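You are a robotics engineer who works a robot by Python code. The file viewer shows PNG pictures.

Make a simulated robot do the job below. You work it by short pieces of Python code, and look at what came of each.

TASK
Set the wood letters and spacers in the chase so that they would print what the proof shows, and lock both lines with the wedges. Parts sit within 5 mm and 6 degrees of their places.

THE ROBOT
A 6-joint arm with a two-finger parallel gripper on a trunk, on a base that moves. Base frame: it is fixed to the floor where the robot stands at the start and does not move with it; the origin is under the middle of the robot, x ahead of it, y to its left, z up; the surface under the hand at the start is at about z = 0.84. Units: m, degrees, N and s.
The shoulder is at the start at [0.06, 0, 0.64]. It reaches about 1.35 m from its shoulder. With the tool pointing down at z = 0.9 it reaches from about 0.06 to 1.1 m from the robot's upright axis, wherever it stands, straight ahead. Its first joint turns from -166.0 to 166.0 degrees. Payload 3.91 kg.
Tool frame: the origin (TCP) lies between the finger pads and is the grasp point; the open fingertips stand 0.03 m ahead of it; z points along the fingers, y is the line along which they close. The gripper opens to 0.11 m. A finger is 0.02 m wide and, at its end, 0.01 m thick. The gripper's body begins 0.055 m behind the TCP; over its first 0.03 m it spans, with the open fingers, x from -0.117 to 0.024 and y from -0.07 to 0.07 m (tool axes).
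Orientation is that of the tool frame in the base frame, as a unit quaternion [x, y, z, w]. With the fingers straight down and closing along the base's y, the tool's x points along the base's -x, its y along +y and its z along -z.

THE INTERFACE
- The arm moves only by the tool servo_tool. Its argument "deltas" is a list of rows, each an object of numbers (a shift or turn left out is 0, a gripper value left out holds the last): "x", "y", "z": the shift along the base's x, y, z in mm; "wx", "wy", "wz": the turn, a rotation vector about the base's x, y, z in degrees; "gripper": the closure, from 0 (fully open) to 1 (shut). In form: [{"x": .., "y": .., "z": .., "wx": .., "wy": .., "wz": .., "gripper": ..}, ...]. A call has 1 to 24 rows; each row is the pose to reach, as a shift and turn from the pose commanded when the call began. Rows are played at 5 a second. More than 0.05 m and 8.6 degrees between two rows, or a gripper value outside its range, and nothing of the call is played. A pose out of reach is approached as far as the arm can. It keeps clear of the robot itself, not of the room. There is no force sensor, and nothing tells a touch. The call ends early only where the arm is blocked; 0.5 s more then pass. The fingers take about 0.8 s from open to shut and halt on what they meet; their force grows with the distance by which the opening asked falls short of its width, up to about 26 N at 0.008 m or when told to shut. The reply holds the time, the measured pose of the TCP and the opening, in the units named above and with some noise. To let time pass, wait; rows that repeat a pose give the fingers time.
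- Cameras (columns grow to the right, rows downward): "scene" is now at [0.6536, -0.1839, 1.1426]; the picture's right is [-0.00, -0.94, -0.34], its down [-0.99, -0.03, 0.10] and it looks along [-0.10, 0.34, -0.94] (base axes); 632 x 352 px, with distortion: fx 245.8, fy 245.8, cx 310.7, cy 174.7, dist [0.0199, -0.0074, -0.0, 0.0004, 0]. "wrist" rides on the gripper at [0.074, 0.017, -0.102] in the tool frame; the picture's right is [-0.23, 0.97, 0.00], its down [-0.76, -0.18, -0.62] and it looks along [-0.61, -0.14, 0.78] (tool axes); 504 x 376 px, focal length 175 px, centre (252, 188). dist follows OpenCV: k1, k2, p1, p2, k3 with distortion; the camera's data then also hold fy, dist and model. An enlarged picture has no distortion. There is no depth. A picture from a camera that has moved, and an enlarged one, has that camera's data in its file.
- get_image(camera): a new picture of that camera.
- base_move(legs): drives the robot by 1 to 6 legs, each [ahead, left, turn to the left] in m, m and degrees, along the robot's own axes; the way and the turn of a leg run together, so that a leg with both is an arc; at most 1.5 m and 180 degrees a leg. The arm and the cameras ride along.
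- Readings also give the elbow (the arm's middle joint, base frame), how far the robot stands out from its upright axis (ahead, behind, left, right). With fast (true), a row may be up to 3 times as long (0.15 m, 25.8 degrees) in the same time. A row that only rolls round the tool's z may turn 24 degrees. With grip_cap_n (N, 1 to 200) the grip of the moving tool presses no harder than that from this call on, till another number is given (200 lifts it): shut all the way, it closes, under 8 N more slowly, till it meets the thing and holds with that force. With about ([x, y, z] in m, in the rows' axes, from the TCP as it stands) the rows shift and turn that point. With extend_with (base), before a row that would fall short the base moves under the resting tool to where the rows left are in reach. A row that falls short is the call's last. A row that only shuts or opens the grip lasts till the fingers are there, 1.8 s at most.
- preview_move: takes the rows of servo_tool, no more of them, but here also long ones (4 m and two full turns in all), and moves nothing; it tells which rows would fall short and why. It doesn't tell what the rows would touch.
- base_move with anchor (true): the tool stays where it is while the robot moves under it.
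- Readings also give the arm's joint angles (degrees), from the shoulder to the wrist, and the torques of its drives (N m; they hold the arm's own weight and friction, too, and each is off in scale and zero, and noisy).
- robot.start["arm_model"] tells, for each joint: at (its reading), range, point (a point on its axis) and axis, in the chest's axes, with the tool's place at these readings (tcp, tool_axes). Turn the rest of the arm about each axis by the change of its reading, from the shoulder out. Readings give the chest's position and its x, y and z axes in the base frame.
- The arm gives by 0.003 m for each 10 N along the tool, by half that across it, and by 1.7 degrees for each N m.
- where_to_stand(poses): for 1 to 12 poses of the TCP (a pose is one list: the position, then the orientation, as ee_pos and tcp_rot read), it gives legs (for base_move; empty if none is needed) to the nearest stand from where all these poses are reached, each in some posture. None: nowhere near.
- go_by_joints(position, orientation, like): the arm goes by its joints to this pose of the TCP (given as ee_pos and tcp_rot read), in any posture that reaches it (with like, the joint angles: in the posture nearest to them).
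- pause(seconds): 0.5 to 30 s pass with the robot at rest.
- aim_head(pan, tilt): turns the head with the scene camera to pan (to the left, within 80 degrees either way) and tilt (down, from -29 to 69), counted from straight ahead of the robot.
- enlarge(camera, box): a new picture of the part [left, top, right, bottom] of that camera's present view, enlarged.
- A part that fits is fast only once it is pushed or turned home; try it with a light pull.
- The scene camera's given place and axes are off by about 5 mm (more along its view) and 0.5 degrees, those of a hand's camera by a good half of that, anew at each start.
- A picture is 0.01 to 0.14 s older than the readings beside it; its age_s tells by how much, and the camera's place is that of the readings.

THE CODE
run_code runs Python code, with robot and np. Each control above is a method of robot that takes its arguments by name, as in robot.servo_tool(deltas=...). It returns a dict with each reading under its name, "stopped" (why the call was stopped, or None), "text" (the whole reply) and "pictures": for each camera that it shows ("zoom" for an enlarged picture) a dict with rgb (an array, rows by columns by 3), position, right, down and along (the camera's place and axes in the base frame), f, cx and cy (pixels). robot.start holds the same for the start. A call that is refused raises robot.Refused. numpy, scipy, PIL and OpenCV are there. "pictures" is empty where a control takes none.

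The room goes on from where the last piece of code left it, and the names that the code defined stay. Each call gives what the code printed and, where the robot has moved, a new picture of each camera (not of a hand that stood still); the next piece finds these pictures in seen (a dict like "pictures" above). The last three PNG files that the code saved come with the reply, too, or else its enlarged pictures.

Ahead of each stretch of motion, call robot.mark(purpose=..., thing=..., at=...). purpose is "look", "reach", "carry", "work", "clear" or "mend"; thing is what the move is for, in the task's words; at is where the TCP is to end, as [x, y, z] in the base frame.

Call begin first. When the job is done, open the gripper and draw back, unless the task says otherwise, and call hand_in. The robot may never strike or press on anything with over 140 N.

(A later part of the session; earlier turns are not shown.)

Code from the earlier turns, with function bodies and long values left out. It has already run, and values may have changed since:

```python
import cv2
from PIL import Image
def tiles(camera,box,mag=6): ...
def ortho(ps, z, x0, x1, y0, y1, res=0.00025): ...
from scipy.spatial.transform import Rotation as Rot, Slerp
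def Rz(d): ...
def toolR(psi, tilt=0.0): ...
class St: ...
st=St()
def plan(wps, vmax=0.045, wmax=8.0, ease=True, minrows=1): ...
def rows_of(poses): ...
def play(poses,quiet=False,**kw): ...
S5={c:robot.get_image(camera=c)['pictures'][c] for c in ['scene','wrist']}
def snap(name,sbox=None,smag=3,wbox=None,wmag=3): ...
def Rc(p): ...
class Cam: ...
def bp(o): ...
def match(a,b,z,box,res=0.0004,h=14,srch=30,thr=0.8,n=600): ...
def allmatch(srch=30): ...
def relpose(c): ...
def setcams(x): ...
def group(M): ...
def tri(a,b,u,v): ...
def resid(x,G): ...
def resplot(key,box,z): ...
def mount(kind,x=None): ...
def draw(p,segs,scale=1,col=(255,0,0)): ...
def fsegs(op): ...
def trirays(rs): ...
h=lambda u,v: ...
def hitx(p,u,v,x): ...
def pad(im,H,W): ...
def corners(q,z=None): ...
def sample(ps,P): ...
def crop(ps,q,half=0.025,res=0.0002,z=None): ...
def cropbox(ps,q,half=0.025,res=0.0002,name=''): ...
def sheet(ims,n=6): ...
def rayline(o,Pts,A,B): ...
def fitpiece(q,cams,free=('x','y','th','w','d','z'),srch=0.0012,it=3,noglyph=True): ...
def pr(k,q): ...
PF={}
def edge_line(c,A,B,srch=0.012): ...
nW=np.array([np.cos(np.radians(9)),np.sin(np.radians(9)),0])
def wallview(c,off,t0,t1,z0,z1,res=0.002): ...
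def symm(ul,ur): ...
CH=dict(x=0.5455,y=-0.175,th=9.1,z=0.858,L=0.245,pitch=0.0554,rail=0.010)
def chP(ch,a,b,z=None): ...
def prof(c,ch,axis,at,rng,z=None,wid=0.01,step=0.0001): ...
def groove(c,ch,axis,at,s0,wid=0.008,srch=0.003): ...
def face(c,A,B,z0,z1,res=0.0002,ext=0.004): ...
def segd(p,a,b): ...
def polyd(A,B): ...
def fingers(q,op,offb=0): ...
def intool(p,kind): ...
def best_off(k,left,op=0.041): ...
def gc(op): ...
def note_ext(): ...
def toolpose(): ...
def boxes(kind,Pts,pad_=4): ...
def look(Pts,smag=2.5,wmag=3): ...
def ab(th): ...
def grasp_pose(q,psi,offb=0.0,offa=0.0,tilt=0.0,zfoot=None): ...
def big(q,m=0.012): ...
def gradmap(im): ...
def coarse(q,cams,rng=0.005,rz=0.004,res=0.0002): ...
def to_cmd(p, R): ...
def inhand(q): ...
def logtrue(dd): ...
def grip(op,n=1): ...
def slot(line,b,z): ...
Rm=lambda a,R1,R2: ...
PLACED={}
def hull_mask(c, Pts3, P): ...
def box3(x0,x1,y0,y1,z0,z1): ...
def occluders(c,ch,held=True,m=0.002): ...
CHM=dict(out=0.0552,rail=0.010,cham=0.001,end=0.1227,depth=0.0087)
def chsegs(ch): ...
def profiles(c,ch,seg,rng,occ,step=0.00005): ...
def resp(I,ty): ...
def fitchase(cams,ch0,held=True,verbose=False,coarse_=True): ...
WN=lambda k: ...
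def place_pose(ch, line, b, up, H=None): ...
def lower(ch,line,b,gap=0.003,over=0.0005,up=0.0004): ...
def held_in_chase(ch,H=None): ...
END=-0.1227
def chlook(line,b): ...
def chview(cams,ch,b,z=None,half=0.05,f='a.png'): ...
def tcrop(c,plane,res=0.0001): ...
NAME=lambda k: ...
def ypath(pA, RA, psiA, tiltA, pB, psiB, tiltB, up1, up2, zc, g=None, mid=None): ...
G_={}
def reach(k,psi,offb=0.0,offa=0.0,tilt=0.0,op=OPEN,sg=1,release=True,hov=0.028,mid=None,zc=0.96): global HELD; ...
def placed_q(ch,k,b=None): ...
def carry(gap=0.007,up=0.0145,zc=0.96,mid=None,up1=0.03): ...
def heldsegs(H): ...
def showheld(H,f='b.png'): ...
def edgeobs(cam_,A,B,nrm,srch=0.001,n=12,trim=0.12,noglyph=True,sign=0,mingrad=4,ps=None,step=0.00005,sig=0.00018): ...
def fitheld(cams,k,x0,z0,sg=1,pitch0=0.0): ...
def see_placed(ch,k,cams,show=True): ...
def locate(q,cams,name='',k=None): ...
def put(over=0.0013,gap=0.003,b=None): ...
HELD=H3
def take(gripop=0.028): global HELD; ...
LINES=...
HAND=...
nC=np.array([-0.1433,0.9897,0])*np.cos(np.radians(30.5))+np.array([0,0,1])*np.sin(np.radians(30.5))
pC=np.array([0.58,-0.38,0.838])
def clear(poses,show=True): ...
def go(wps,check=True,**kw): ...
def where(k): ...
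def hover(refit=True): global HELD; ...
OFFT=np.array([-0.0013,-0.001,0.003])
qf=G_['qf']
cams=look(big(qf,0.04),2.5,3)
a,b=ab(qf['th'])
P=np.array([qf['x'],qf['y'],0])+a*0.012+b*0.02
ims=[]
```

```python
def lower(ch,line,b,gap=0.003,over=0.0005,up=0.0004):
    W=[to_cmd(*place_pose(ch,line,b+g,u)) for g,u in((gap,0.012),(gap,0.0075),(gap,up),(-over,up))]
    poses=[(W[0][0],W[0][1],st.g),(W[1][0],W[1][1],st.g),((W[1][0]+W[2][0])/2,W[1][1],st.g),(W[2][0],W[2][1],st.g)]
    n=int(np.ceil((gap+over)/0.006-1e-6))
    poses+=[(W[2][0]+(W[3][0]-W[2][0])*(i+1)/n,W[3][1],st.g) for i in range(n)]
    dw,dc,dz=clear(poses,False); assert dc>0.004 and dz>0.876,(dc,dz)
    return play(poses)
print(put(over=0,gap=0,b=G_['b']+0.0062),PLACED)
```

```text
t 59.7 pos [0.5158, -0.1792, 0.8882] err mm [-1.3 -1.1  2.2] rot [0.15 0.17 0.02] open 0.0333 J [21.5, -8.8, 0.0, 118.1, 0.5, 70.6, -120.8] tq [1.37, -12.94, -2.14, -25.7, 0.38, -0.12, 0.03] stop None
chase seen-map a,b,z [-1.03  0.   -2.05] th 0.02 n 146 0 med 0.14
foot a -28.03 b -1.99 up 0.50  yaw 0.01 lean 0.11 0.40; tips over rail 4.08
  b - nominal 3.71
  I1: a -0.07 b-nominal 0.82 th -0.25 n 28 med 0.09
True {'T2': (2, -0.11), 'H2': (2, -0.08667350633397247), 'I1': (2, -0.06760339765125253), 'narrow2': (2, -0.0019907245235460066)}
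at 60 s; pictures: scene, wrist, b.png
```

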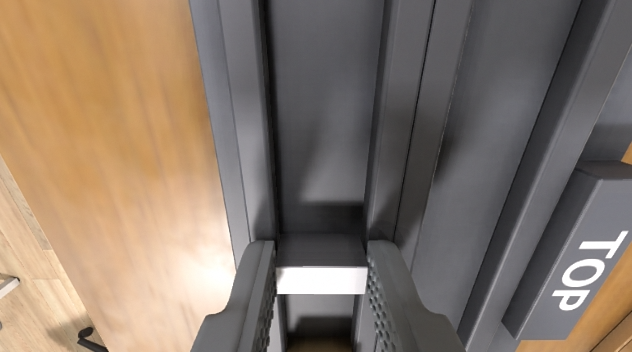

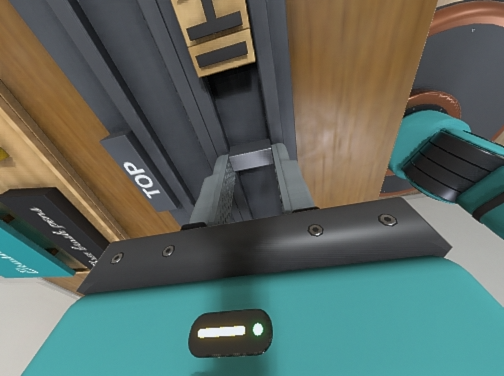

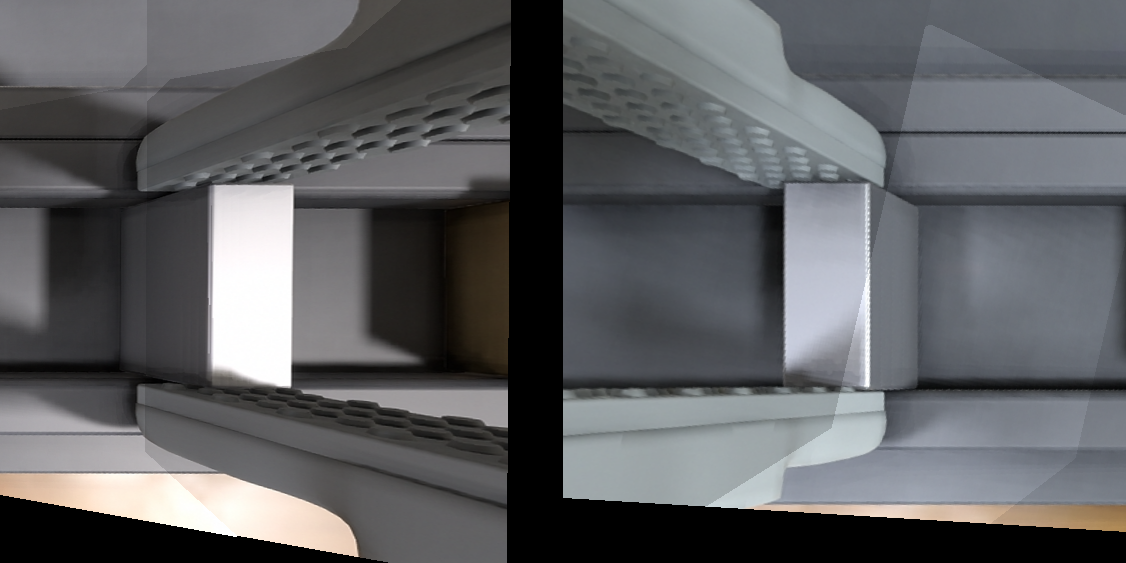

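```python
def see_placed(ch,k,cams,show=True,rng=0.0045):
    q=placed_q(ch,k); q['z']+=0.0003; a,b=ab(ch['th']); res=0.0002; half=0.032; c0=half/res; sc=0; g=np.arange(-rng,rng,0.0001)
    for c in cams:
        im=crop(c.cur(),q,half,res); gx,gy=gradmap(im) if k[0].isupper() else (np.minimum(np.linalg.norm(cv2.Sobel(cv2.GaussianBlur(im.astype(np.float32),(0,0),1.2),-1,1,0),axis=2)/8,8),0)
        pr_=gx[int(c0-0.016/res):int(c0+0.016/res)].mean(0)
        if k[0].isupper():
            f=im.astype(float); wood=((f[...,0]-f[...,2])>35).astype(float); strip=np.r_[wood[int(c0-0.0162/res):int(c0-0.0148/res)],wood[int(c0+0.0148/res):int(c0+0.0162/res)]].mean(0)
        u=np.arange(len(pr_)); sc=sc+np.interp(c0-(g+q['w']/2)/res,u,pr_)+np.interp(c0-(g-q['w']/2)/res,u,pr_)
    db=g[sc.argmax()]; q['x']+=b[0]*db; q['y']+=b[1]*db
    qf=fitpiece(q,cams,free=('x','y','th'),srch=0.0009,it=2,noglyph=k[0].isupper())
    d=np.array([qf['x']-ch['x'],qf['y']-ch['y'],0]); ln,bn,_=where(k)
    if show: print('  %s: a %.2f b-nominal %.2f th %.2f n %d med %.2f'%(k,(d@a-(0.5 if ln==1 else -0.5)*CHM['out'])*1e3,(d@b-bn)*1e3,qf['th']-ch['th'],qf['n'],qf['rms']))
    return qf,d@b
ch=G_['ch2']; cams=look([chP(CH,aa,bb) for aa in(-.06,.0) for bb in(-.1,.0)],2.5,4)
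qf,bI=see_placed(ch,'I1',[cams[1]]); Image.fromarray(cropbox(cams[1].cur(),qf,0.045,0.00016)).save('a.png')
off=(G_['put'][1]-where('narrow2')[1])-(bI-where('I1')[1]); print('spacer left of its place by',off*1e3); PLACED['narrow2']=(2,where('narrow2')[1]+off)
for k in('T2','H2','I1'): PLACED[k]=(2,where(k)[1])
```

```text
I1: a -0.06 b-nominal -2.41 th 0.04 n 51 med 0.08
spacer left of its place by 6.1178336392614625
at 60 s; pictures: a.png
```

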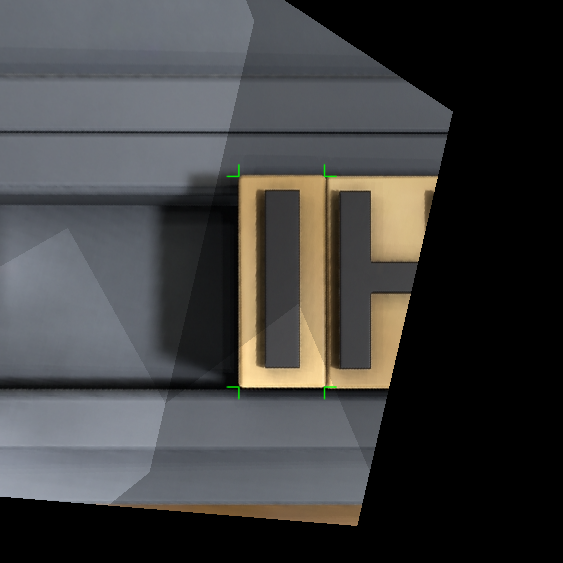

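```python
def preview(wps):
    poses=plan(wps); idx=np.unique(np.linspace(0,len(poses)-1,20).astype(int)); r=robot.preview_move(deltas=rows_of([poses[i] for i in idx])); print('  preview:',r['text'][:300]); return 'every row is in reach' in r['text']
psi=PF['C']['th']-270; pg,Rg=grasp_pose(PF['C'],psi,0.002,0.026,15)
W=ypath(st.p.copy(),st.R,st.psi,st.tilt,pg+[0,0,.028]-OFFT,psi,15,0.025,0.015,0.96,gc(0.093)); clear(plan(W))
if preview(W): reach('C',psi,offb=0.002,offa=0.026,tilt=15,op=0.093)
```

```text
clearance wall 7.4 card 169.7 body z 0.924
  preview: would fall short: row 17, 18, 19, 20 (row 17: joint 6 at its end (1 is at the shoulder); short by 0.008 m and 71.0 degrees; another posture of the arm reaches the last pose; with extend_with the robot looks for a place from which the rows are in reach)
at 60 s; pictures: scene, wrist
```

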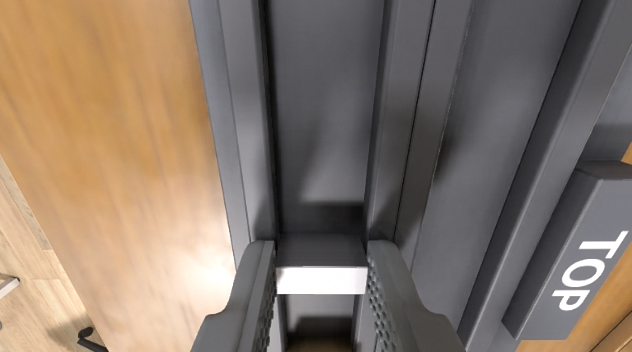

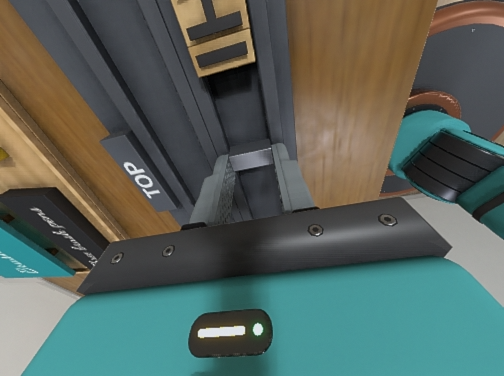

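```python
def rows_of(poses):
    rows=[]; prev=np.zeros(3)
    for p,R,g in poses:
        d=(p-st.p)*1000; w=np.degrees((R*st.R.inv()).as_rotvec()); n=np.linalg.norm(w)
        if n>1e-6:
            w2=w*(n-360)/n
            if np.linalg.norm(w2-prev)<np.linalg.norm(w-prev): w=w2
        prev=w
        rows.append(dict(x=float(d[0]),y=float(d[1]),z=float(d[2]),wx=float(w[0]),wy=float(w[1]),wz=float(w[2]),gripper=float(np.clip(g,0,1))))
    return rows
if preview(W): reach('C',psi,offb=0.002,offa=0.026,tilt=15,op=0.093)
```

```text
preview: every row is in reach
t 60.3 pos [0.5156, -0.1791, 0.8879] err mm [-1.5 -1.   1.9] rot [0.31 0.19 0.02] open 0.0411 J [21.5, -8.8, 0.0, 118.1, 0.6, 70.6, -120.8] tq [1.21, -12.78, -1.58, -25.68, 0.32, -0.01, 0.03] stop None
  clearance wall 7.4 card 169.7 body z 0.924
t 64.6 pos [0.6554, 0.1067, 0.9636] err mm [-1.2  1.8  3.6] rot [-0.03 -0.05  0.02] open 0.0927 J [-9.1, 3.2, 0.0, 98.0, 3.3, 85.6, 24.8] tq [1.57, -24.72, -1.78, -26.15, 0.14, -0.1, -0.01] stop None
t 68.2 pos [0.7873, 0.3741, 0.9198] err mm [-1.3  1.5  3.8] rot [-0.21  0.13  0.08] open 0.0927 J [-25.4, 17.5, 0.0, 84.7, 8.0, 64.8, 147.9] tq [1.06, -39.95, -1.98, -25.78, 0.4, -0.3, 0.0] stop None
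  extent ahead tool dir [0.56 0.82 0.15] 64.2 mm
  extent left tool dir [ 0.79 -0.58  0.21] 47.5 mm
seen - map mm [1.02 2.76 1.11] th 0.17 n 86 med 0.07
  true-cmd [-2.35 -1.25  2.64] reading-true [1.02 2.76 1.11]
at 68 s; pictures: scene, wrist, a.png
```

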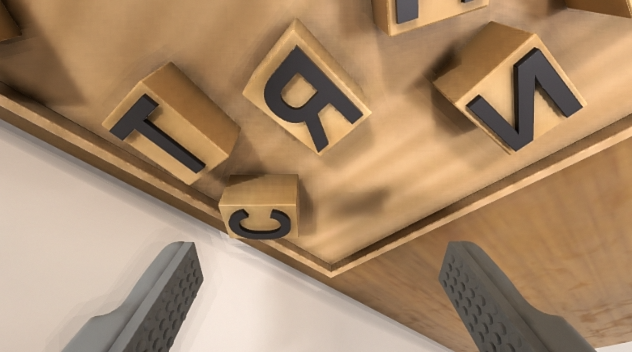

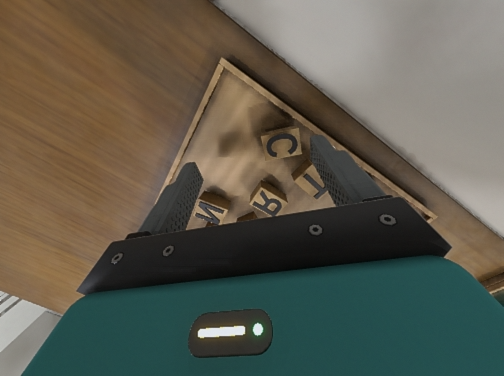

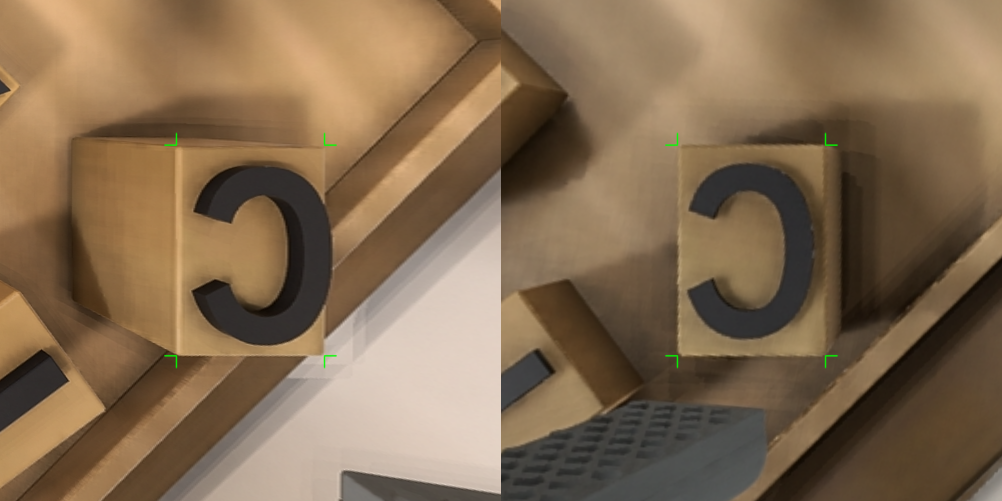

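```python
take(); print(HELD); showheld(HELD)
```

```text
t 70.7 pos [0.7888, 0.3745, 0.8916] err mm [-0.8  1.7  3.2] rot [-0.22  0.1  -0.01] open 0.0336 J [-25.3, 18.0, 0.0, 87.0, 8.4, 62.0, 147.3] tq [1.26, -40.12, -1.68, -26.39, 0.27, -0.26, 0.04] stop None
{'k': 'C', 'x': 0.0036476789601078263, 'z': 0.024114083401490138, 'pitch': -15, 'sg': 1}
at 71 s; pictures: scene, wrist, b.png
```

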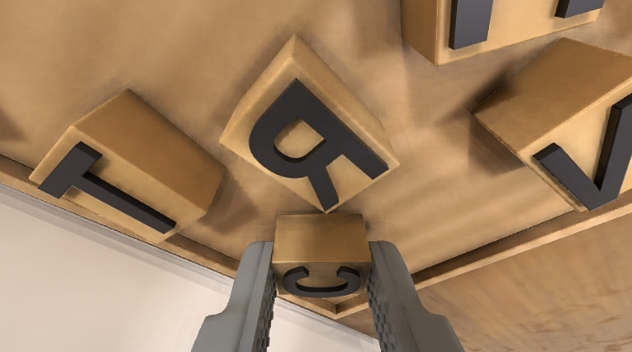

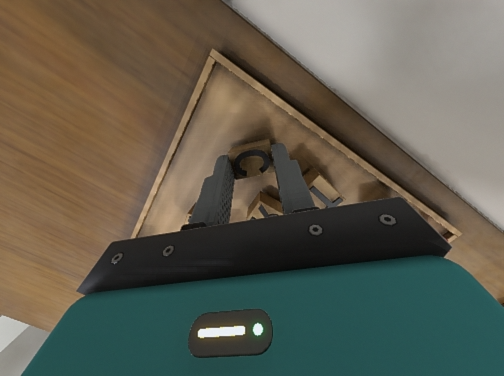

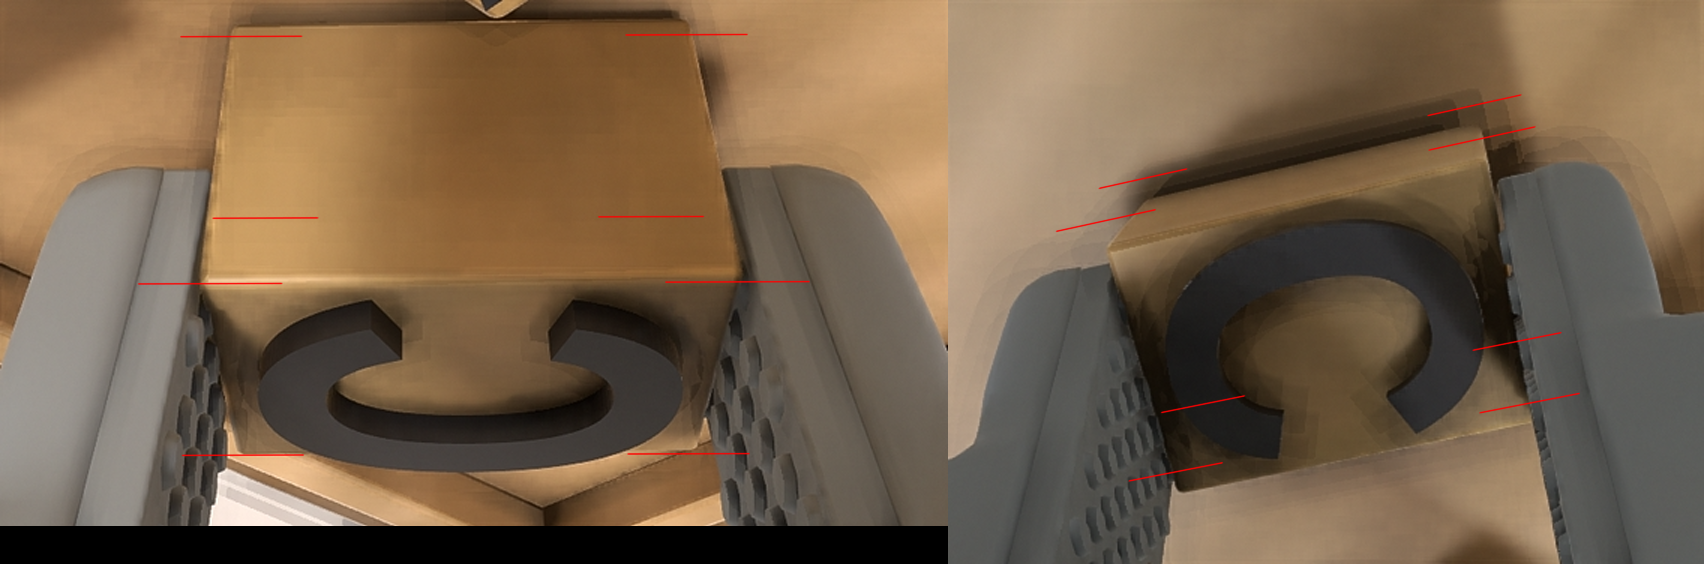

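```python
def relrot():
    a=robot.get_image(camera='scene')['pictures']['scene']; b=robot.get_image(camera='wrist')['pictures']['wrist']
    return np.degrees(Rot.from_matrix((Rc(b).T@Rc(a)).T@(Rc(S5['wrist']).T@Rc(S5['scene']))).as_rotvec()).round(2)
print(relrot(),st.last['head pan, tilt'])
cams=look(list(toolpose()[0]+toolpose()[1].apply(box3(-.026,.026,-.02,.02,.018,.045))),2.5,4)
HELD=fitheld(cams,'C',0.0016,0.0235,1,-15)
def held_in_chase(ch,H=None):
    H=H or HELD; p,R=toolpose(); a,b=ab(ch['th']); Rp=Rot.from_euler('y',H['pitch'],degrees=True)
    foot=p+R.apply(np.array([H['x'],0,H['z']])+Rp.apply([0,0,PF[H['k']]['h']])); d=foot-[ch['x'],ch['y'],ch['z']-CHM['depth']]
    yv=R.apply([0,1,0]); zv=(R*Rp).apply([0,0,1]); low=(p+R.apply([[-.01,0,.03],[.01,0,.03]]))[:,2].min()
    print('foot a %.2f b %.2f up %.2f  yaw %.2f lean %.2f %.2f; tips over rail %.2f (%.2f when down)'%(d@a*1e3,d@b*1e3,d[2]*1e3,np.degrees(np.arctan((yv@b)/(yv@a))),np.degrees(zv@a),np.degrees(zv@b),(low-ch['z'])*1e3,(low-ch['z']-d[2])*1e3)); return d@a,d@b,d[2]
carry(); showheld(HELD); print(relrot(),st.last['head pan, tilt'])
```

```text
[ 0.02 -0.07  0.  ] [0.0, 25.0]
held x 1.91 z 23.62 (expected 1.60 23.50) [('bl', 8, 0.18), ('br', 10, 0.08)]
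  clearance wall 6.7 card 150.7 body z 0.909
t 74.4 pos [0.651, 0.0719, 0.9633] err mm [-2.1  0.8  3.3] rot [ 0.08  0.23 -0.05] open 0.0336 J [-5.4, 5.1, 0.0, 96.3, 4.0, 93.1, 15.2] tq [0.89, -27.39, -1.5, -26.09, 0.2, 0.29, 0.03] stop None
t 78.6 pos [0.5223, -0.215, 0.9028] err mm [-1.3  0.2  1.9] rot [0.23 0.16 0.05] open 0.0336 J [19.7, -9.6, 0.0, 118.1, -14.3, 65.1, -113.5] tq [0.87, -12.55, -1.74, -25.33, -0.19, -0.26, 0.05] stop None
  extent ahead tool dir [ 0.15 -0.99  0.04] 59.3 mm
chase seen-map a,b,z [-0.27 -1.94 -0.53] th -0.07 n 136 11 med 0.09
held x 1.58 z 23.92 (expected 1.91 23.62) [('bl', 10, 0.06), ('br', 10, 0.08)]
foot a -28.28 b -40.64 up 14.00  yaw 0.11 lean -0.12 0.26; tips over rail 16.48 (2.48 when down)
  I1: a -0.10 b-nominal 0.08 th 0.10 n 51 med 0.10
[-0.03 -0.09  0.06] [0.0, 25.0]
at 79 s; pictures: scene, wrist, a.png, b.png
```

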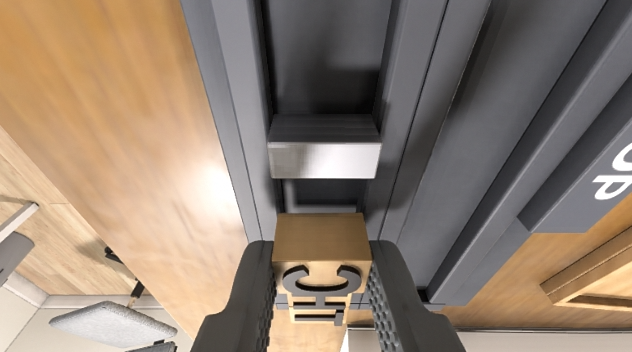

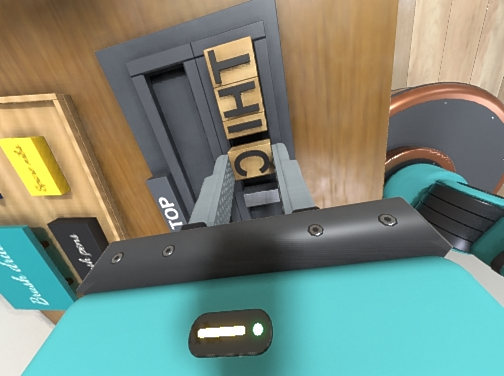

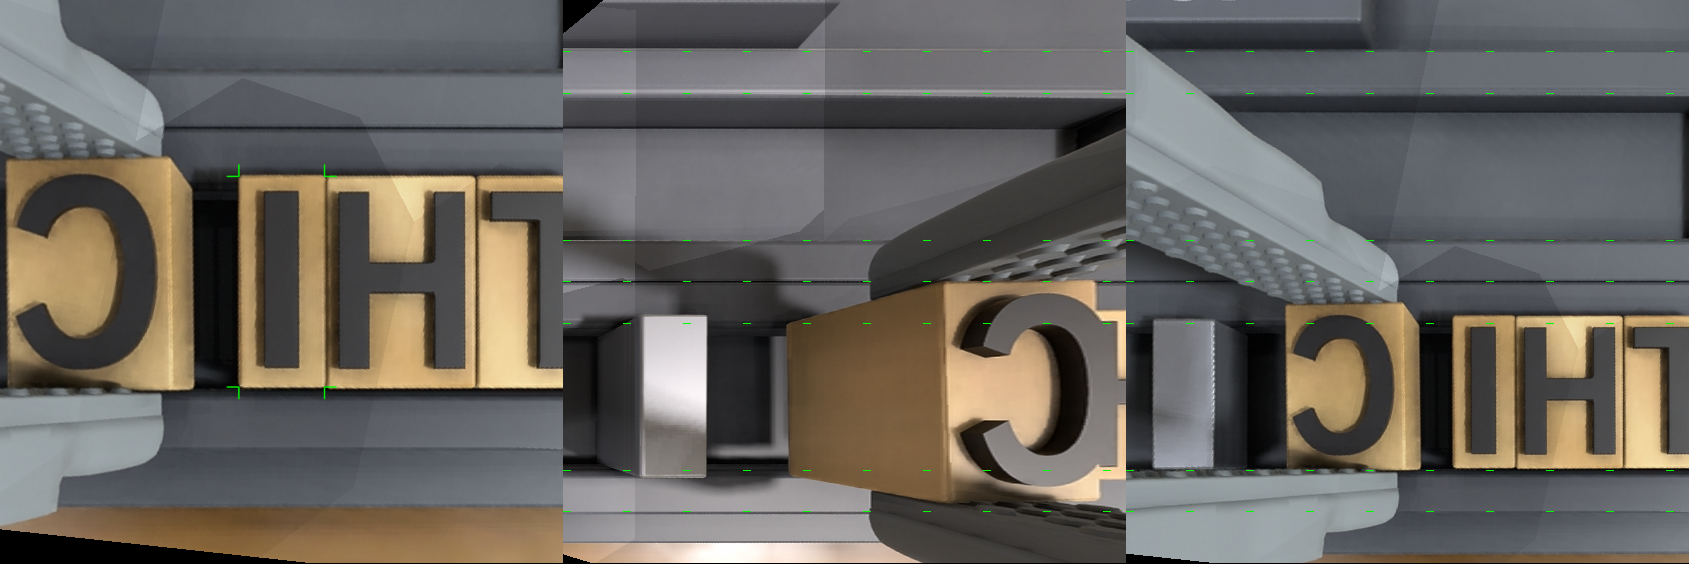

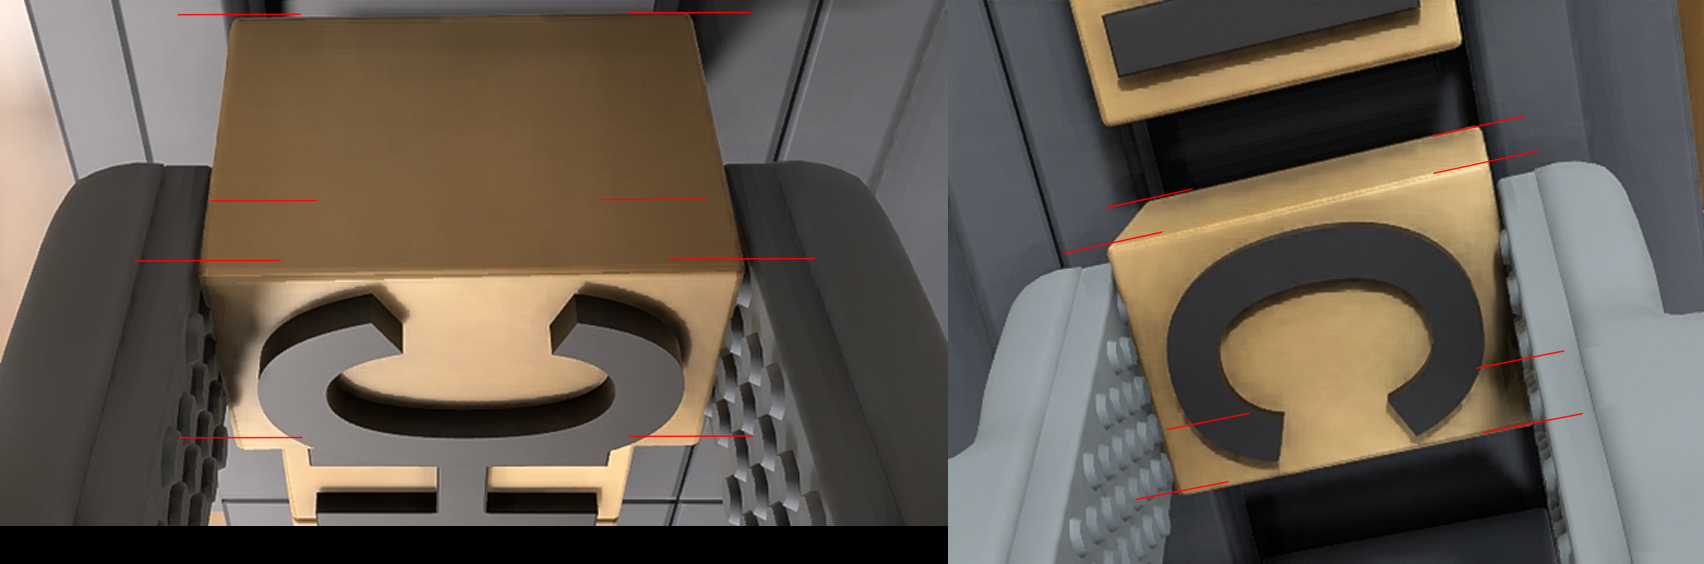

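```python
def put(over=0.0013,gap=0.003,b=None,up=0.0004):
    k=HELD['k']; ln,bn,prev=where(k); b=G_['b'] if b is None else b
    lower(G_['ch'],ln,b,gap,over,up)
    return after()
def after():
    k=HELD['k']; ln,bn,prev=where(k)
    Pts=[chP(CH,aa,bb) for aa in(-.06,.06) for bb in(max(bn-0.08,-.14),min(bn+0.08,.14))]
    cams=look(Pts,2.5,4); ch=fitchase(cams,G_['ch']); a_,b_,u_=held_in_chase(ch); d=b_-bn
    if prev: d-=see_placed(ch,prev,[cams[1] if HELD['sg']>0 else cams[0]])[1]-where(prev)[1]
    print('  gap to the part before %.2f'%(d*1e3))
    G_['put']=(a_,b_,u_); G_['ch2']=ch; G_['cams']=cams
    P=chP(ch,(0.5 if ln==1 else -0.5)*CHM['out'],bn); qq=dict(x=P[0],y=P[1],th=ch['th'],z=ch['z']+0.0116)
    Image.fromarray(np.hstack([crop(c.cur(),qq,0.045,0.00016) for c in cams])).save('b.png')
    ok=u_<0.0018 and abs(a_-(0.5 if ln==1 else -0.5)*CHM['out'])<0.0012
    if ok: PLACED[k]=(ln,bn+(d if d>0.001 else 0))
    return ok
print(put())
```

```text
t 79.9 pos [0.5235, -0.2225, 0.8897] err mm [-2.1  1.6  2.4] rot [ 0.22  0.36 -0.02] open 0.0336 J [20.5, -8.9, 0.0, 118.8, -14.7, 63.4, -113.5] tq [0.67, -11.49, -1.7, -27.5, -0.21, -1.4, -0.1] stop None
chase seen-map a,b,z [-0.38  0.83 -0.03] th -0.03 n 119 11 med 0.12
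foot a -27.95 b -49.25 up 0.97  yaw -0.04 lean -0.20 0.02; tips over rail 3.40 (2.44 when down)
  I1: a 0.01 b-nominal -0.22 th -0.06 n 51 med 0.10
  gap to the part before -0.33
True
at 80 s; pictures: scene, wrist, b.png
```

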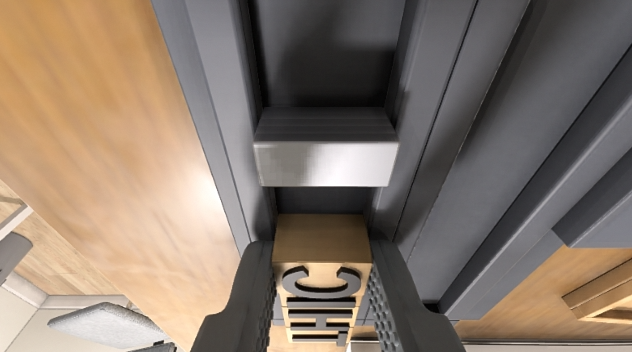

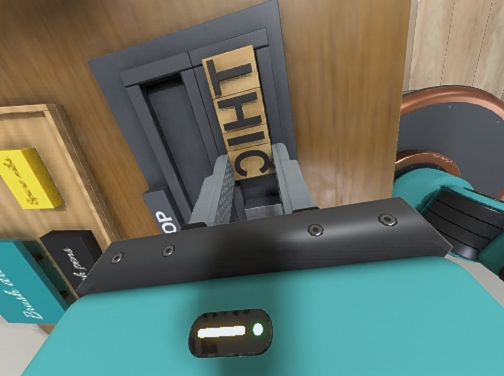

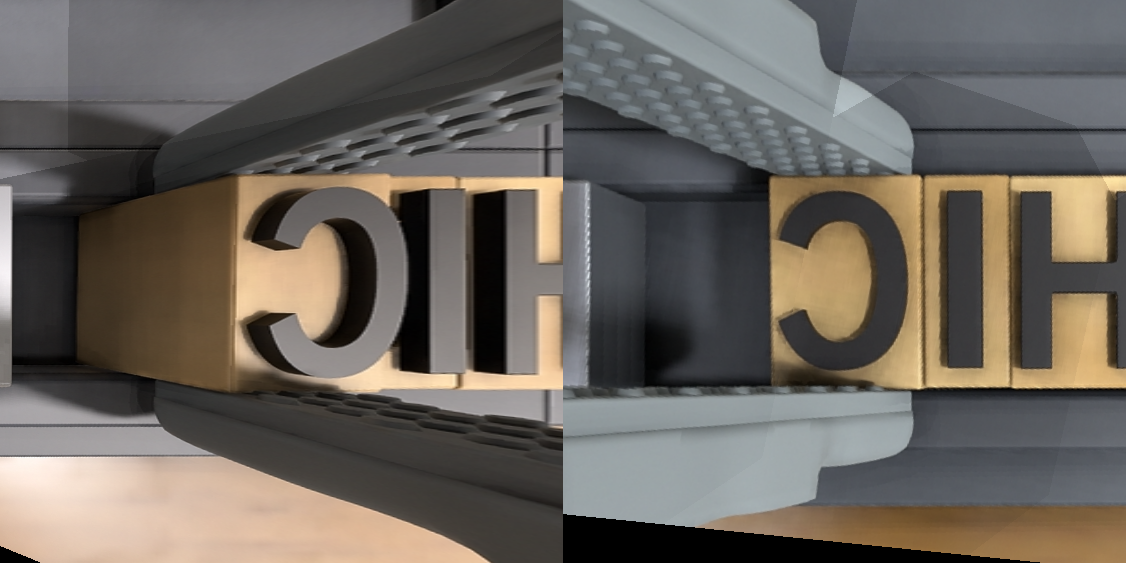

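```python
def lower(ch,line,b,gap=0.003,over=0.0005,up=0.0004):
    p,R=toolpose(); now=p[2]-place_pose(ch,line,b,0)[0][2]
    S=([(gap,0.0235),(gap,0.016)] if now>0.021 else [(gap,0.012)])+[(gap,0.0085),(gap,(0.008+up)/2),(gap,up)]
    n=int(np.ceil((gap+over)/0.006-1e-6)); S+=[(gap-(gap+over)*(i+1)/n,up) for i in range(n)]
    poses=[to_cmd(*place_pose(ch,line,b+g,u))+(st.g,) for g,u in S]
    dw,dc,dz=clear(poses,False); assert dc>0.004 and dz>0.876,(dc,dz)
    return play(poses)
reach('K',PF['K']['th']-90,offb=0.0005,sg=-1)
```

```text
t 80.4 pos [0.5247, -0.2226, 0.8897] err mm [-0.9  1.5  2.4] rot [ 0.16  0.09 -0.15] open 0.0411 J [20.6, -8.9, 0.0, 118.8, -14.6, 63.0, -113.6] tq [1.55, -13.36, -1.95, -25.18, -0.06, -0.27, -0.02] stop None
  clearance wall 153.8 card 142.5 body z 0.908
t 84.9 pos [0.604, 0.3274, 0.9177] err mm [-1.9  1.7  2.7] rot [0.21 0.1  0.08] open 0.0411 J [-30.9, 4.4, 0.0, 101.2, 0.2, 74.2, -19.9] tq [1.46, -27.75, -1.81, -25.48, 0.13, -0.13, -0.01] stop None
  extent ahead tool dir [-0.63 -0.77 -0.  ] 99.6 mm
  extent left tool dir [-0.77  0.63  0.  ] 107.9 mm
seen - map mm [-0.22  2.03  0.43] th -0.12 n 83 med 0.12
  true-cmd [-1.69 -0.35  2.27] reading-true [-0.22  2.03  0.43]
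at 85 s; pictures: scene, wrist, a.png
```

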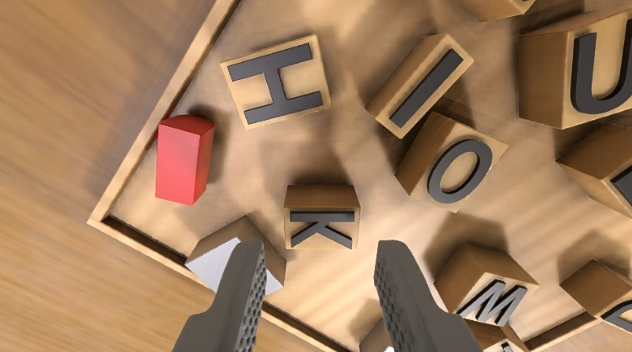

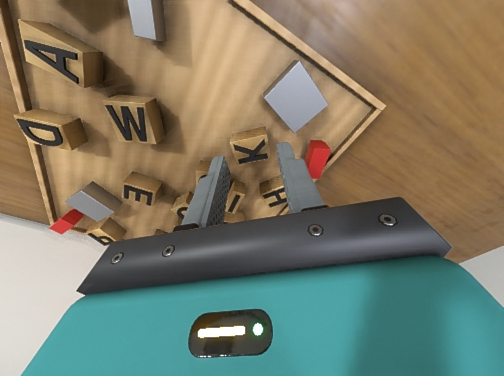

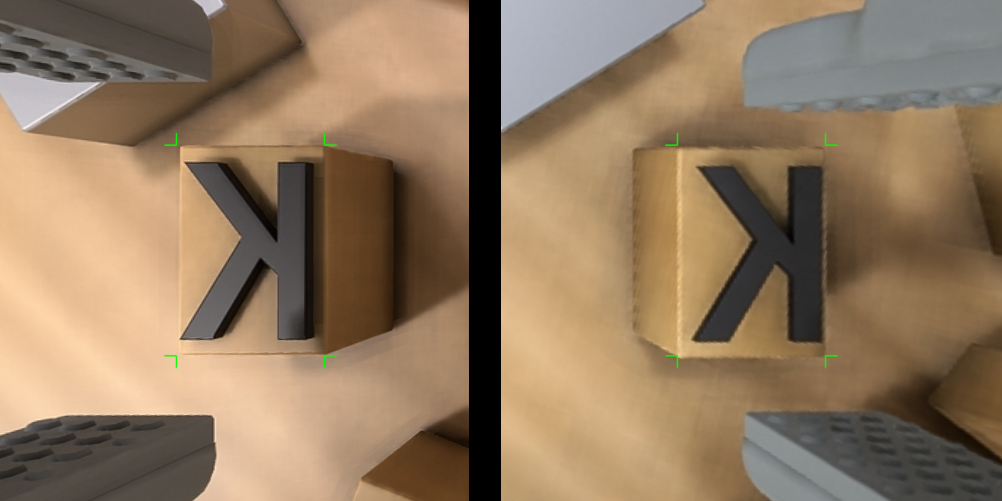

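```python
take(); carry(gap=0.003,up=0.027); showheld(HELD)
```

```text
t 86.8 pos [0.6049, 0.3257, 0.8903] err mm [-1.4  0.6  2.6] rot [-0.21 -0.1   0.27] open 0.0334 J [-31.0, 5.0, 0.0, 103.4, -0.3, 71.4, -19.7] tq [0.89, -26.5, -1.98, -26.15, 0.08, -0.1, 0.05] stop None
  clearance wall 153.4 card 115.0 body z 0.941
t 91.9 pos [0.5214, -0.2013, 0.9146] err mm [-0.2  1.5  2.2] rot [-0.07 -0.09  0.07] open 0.0334 J [23.7, -8.0, 0.0, 114.6, 0.1, 73.3, 57.1] tq [0.96, -14.68, -1.78, -25.72, -0.02, -0.24, 0.04] stop None
  extent ahead tool dir [-0.16  0.99  0.  ] 64.2 mm
  extent right tool dir [-0.99 -0.16  0.  ] 117.6 mm
chase seen-map a,b,z [-0.03 -0.    0.9 ] th 0.15 n 140 0 med 0.12
held x -1.15 z 21.93 (expected -0.50 21.30) [('bl', 10, 0.02), ('br', 10, 0.03)]
foot a -27.22 b -22.49 up 25.17  yaw -0.08 lean 0.07 -0.09; tips over rail 28.38 (3.21 when down)
  C: a -0.11 b-nominal 0.10 th -0.29 n 51 med 0.06
at 92 s; pictures: scene, wrist, a.png, b.png
```

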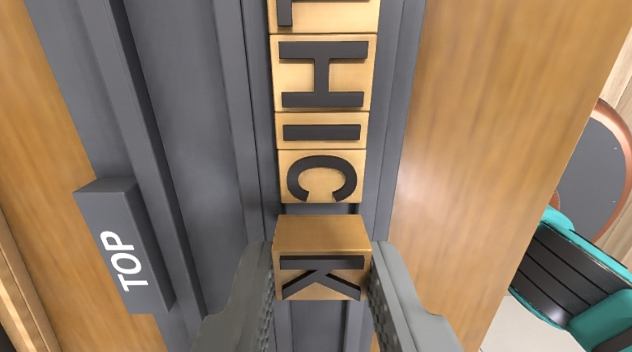

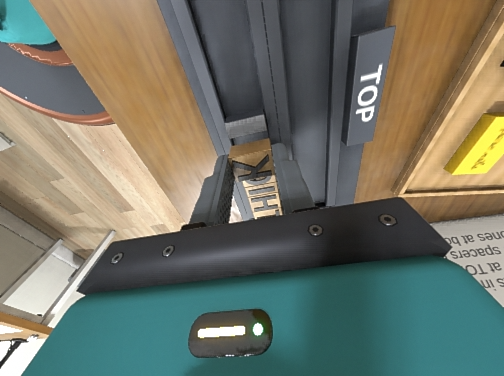

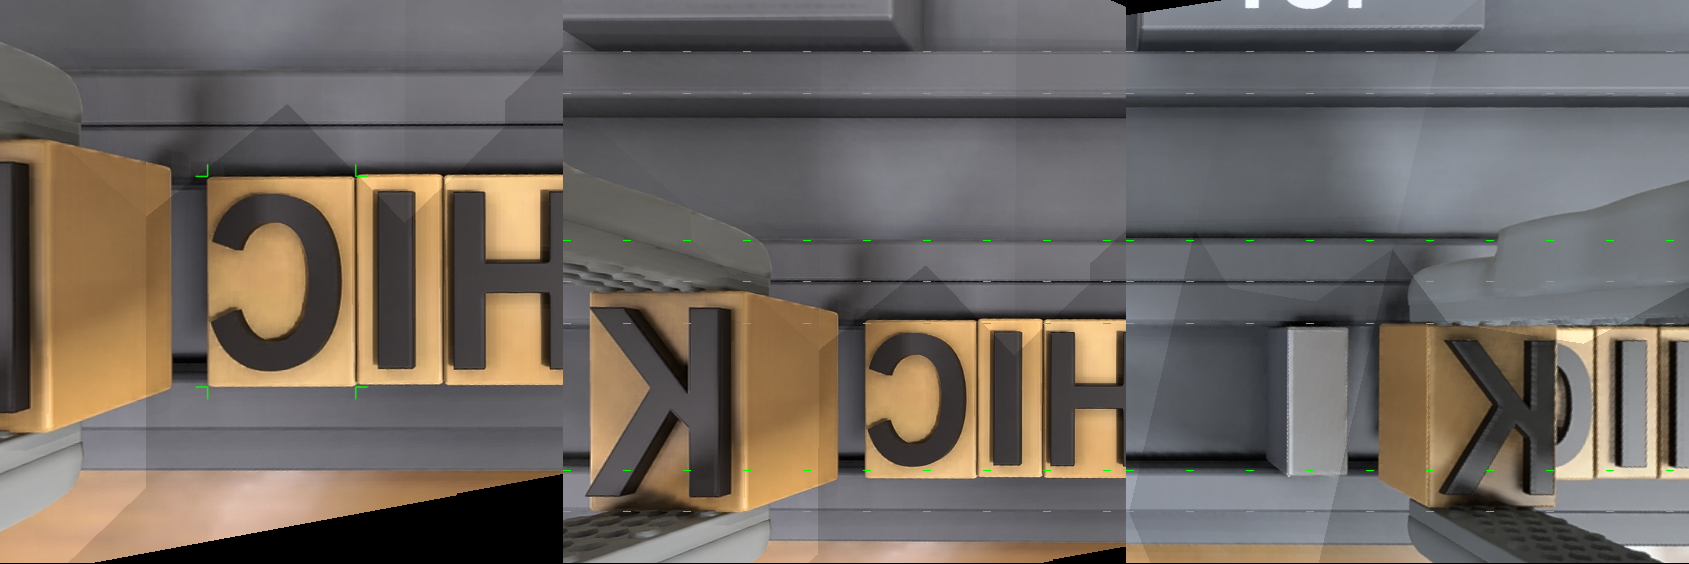

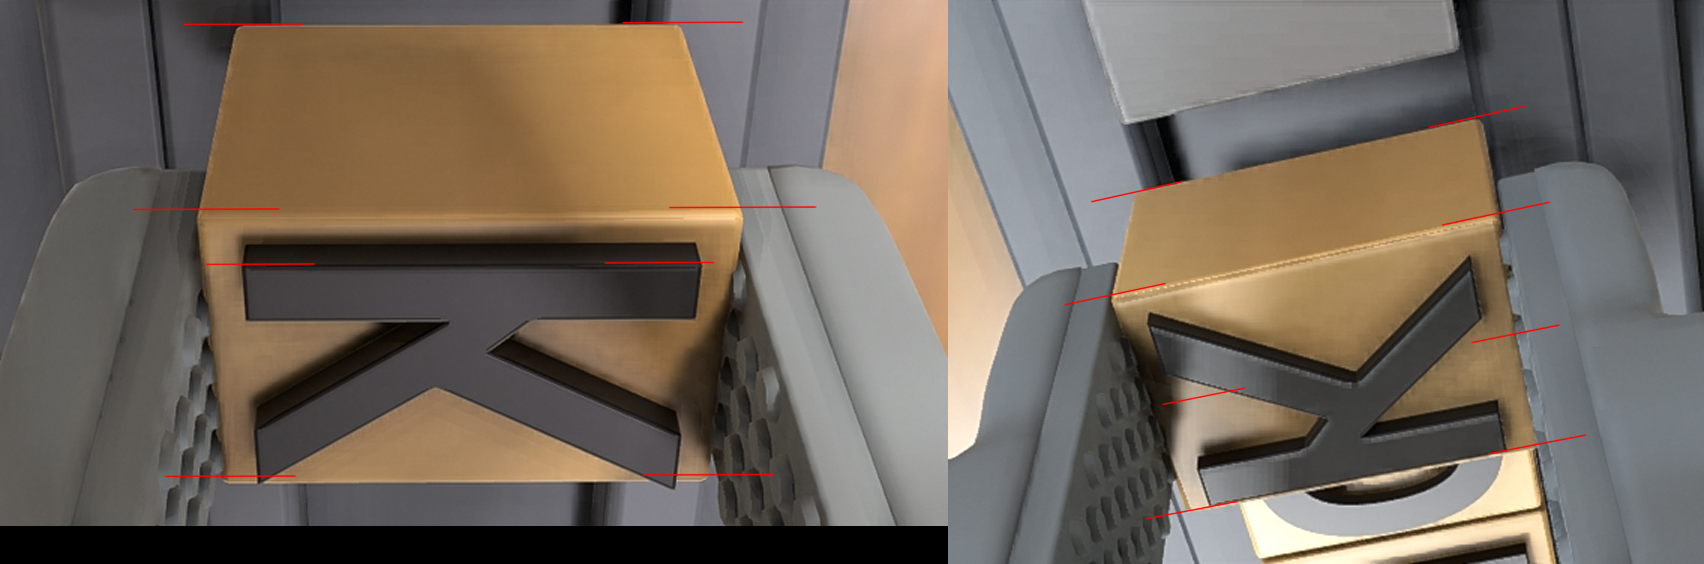

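```python
print(see_placed(G_['ch'],'narrow2',[G_['cams'][1]])[1])
print(put(over=0.0011))
```

```text
narrow2: a -0.01 b-nominal 6.00 th -0.36 n 51 med 0.05
0.0003049020816974637
t 93.4 pos [0.5201, -0.2061, 0.8894] err mm [-1.7 -0.   1.8] rot [-0.  -0.  -0.1] open 0.0334 J [24.1, -7.3, 0.0, 116.6, 0.1, 70.7, 56.7] tq [1.75, -13.89, -1.9, -26.57, -0.21, -0.7, 0.05] stop None
chase seen-map a,b,z [-1.64 -0.   -1.34] th -0.05 n 152 0 med 0.14
foot a -27.71 b -26.92 up 1.31  yaw -0.12 lean -0.07 0.09; tips over rail 4.53 (3.22 when down)
  C: a -0.24 b-nominal -1.39 th -0.52 n 37 med 0.09
  gap to the part before -0.83
True
at 93 s; pictures: scene, wrist, b.png
```

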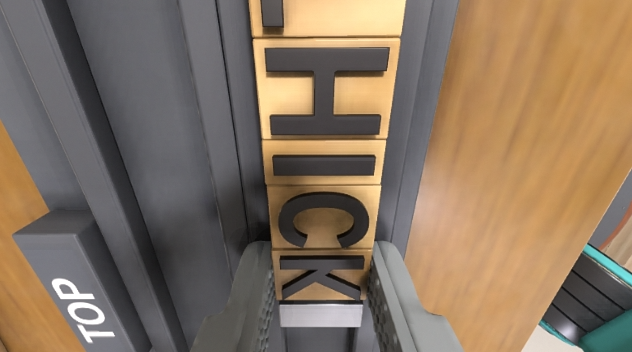

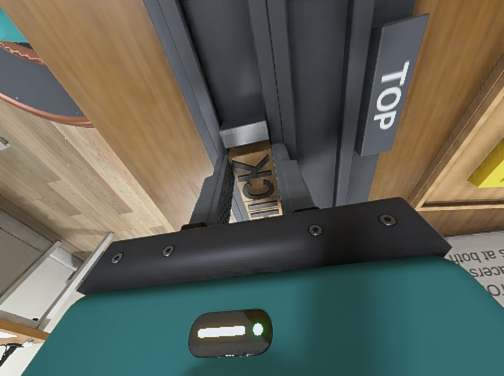

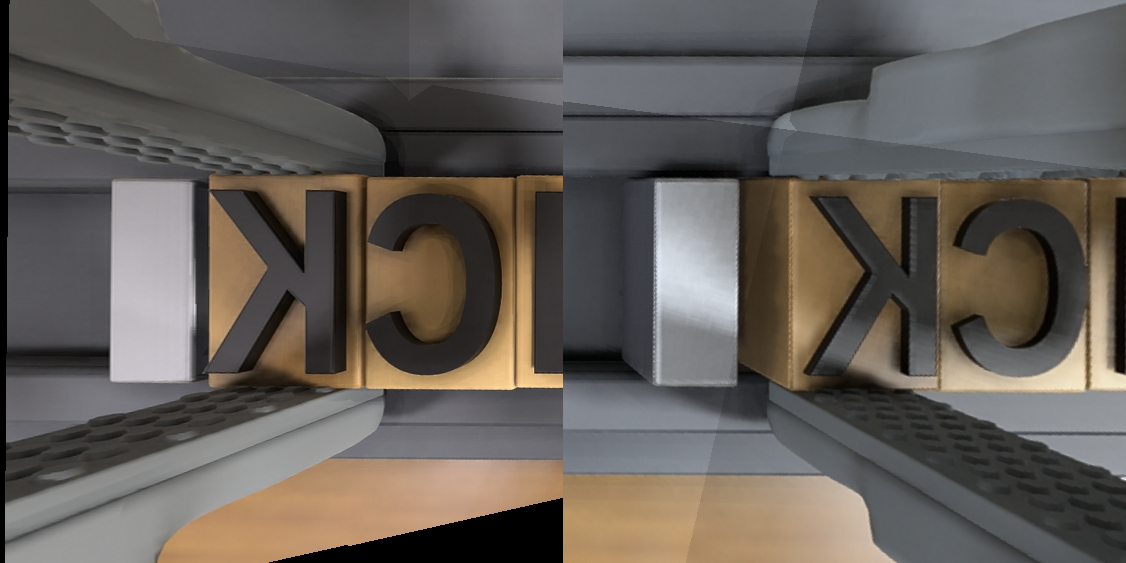

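```python
reach('D',PF['D']['th']+90,offb=0.001)
```

```text
t 94.0 pos [0.5207, -0.2051, 0.89] err mm [-1.1  1.   2.4] rot [-0.01  0.16 -0.1 ] open 0.0411 J [24.1, -7.2, 0.0, 116.5, 0.1, 70.8, 56.7] tq [1.26, -15.02, -2.03, -25.22, -0.01, -0.25, 0.04] stop None
  clearance wall 74.7 card 106.3 body z 0.941
t 98.6 pos [0.7001, 0.1783, 0.9181] err mm [-2.2  1.2  3.1] rot [-0.11 -0.02 -0.04] open 0.0411 J [-15.6, 7.2, 0.0, 97.7, -0.2, 75.0, -7.3] tq [1.49, -29.14, -1.72, -25.96, 0.12, -0.3, 0.01] stop None
  extent ahead tool dir [-0.92 -0.39  0.  ] 119.8 mm
seen - map mm [-0.07  0.79  0.25] th 0.19 n 79 med 0.07
  true-cmd [-2.16  0.38  2.85] reading-true [-0.07  0.79  0.25]
at 99 s; pictures: scene, wrist, a.png
```

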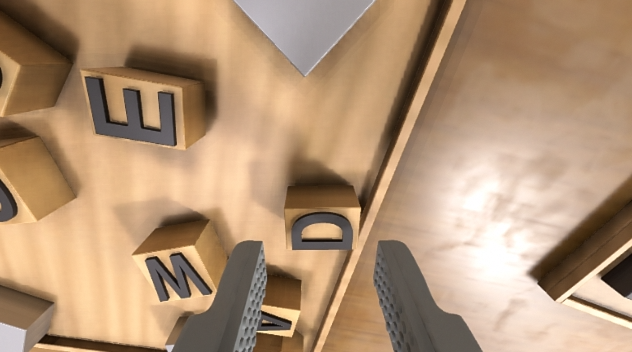

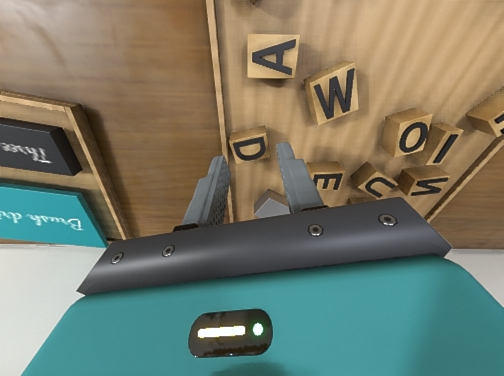

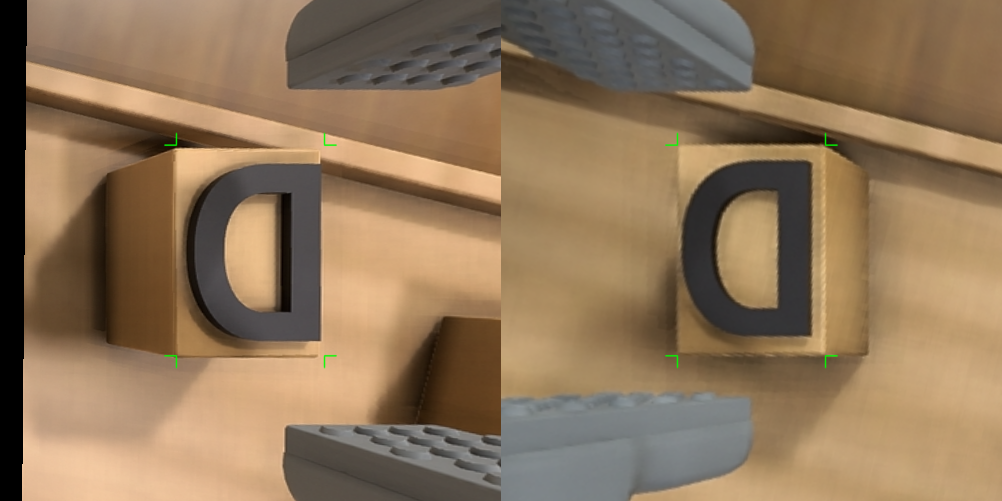

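```python
take(); carry(gap=0.013); showheld(HELD)
bK=see_placed(G_['ch'],'K',[G_['cams'][1]])[1]
```

```text
t 100.5 pos [0.7029, 0.1755, 0.8914] err mm [-0.3 -0.2  4.3] rot [0.16 0.38 0.21] open 0.0334 J [-15.2, 7.9, 0.0, 99.8, 0.3, 72.3, -8.3] tq [0.76, -29.87, -1.82, -25.71, 0.06, -0.07, 0.05] stop None
  clearance wall 74.0 card 190.4 body z 0.940
t 104.3 pos [0.5132, -0.1565, 0.9032] err mm [-0.7 -1.6  3.3] rot [-0.09  0.07 -0.02] open 0.0334 J [18.9, -10.1, 0.0, 117.8, 0.0, 72.2, -118.0] tq [0.81, -11.65, -2.02, -25.93, 0.22, -0.03, 0.05] stop None
  extent ahead tool dir [ 0.16 -0.99 -0.  ] 64.3 mm
chase seen-map a,b,z [-0.93 -0.    0.15] th -0.04 n 152 0 med 0.08
held x 0.80 z 21.98 (expected 1.00 21.30) [('bl', 10, 0.03), ('br', 10, 0.02)]
foot a -27.40 b 23.30 up 14.48  yaw 0.02 lean -0.09 -0.07; tips over rail 17.74 (3.26 when down)
  narrow2: a -0.15 b-nominal 3.64 th -0.24 n 51 med 0.15
  K: a -0.11 b-nominal -1.90 th -0.24 n 51 med 0.09
at 104 s; pictures: scene, wrist, a.png, b.png
```

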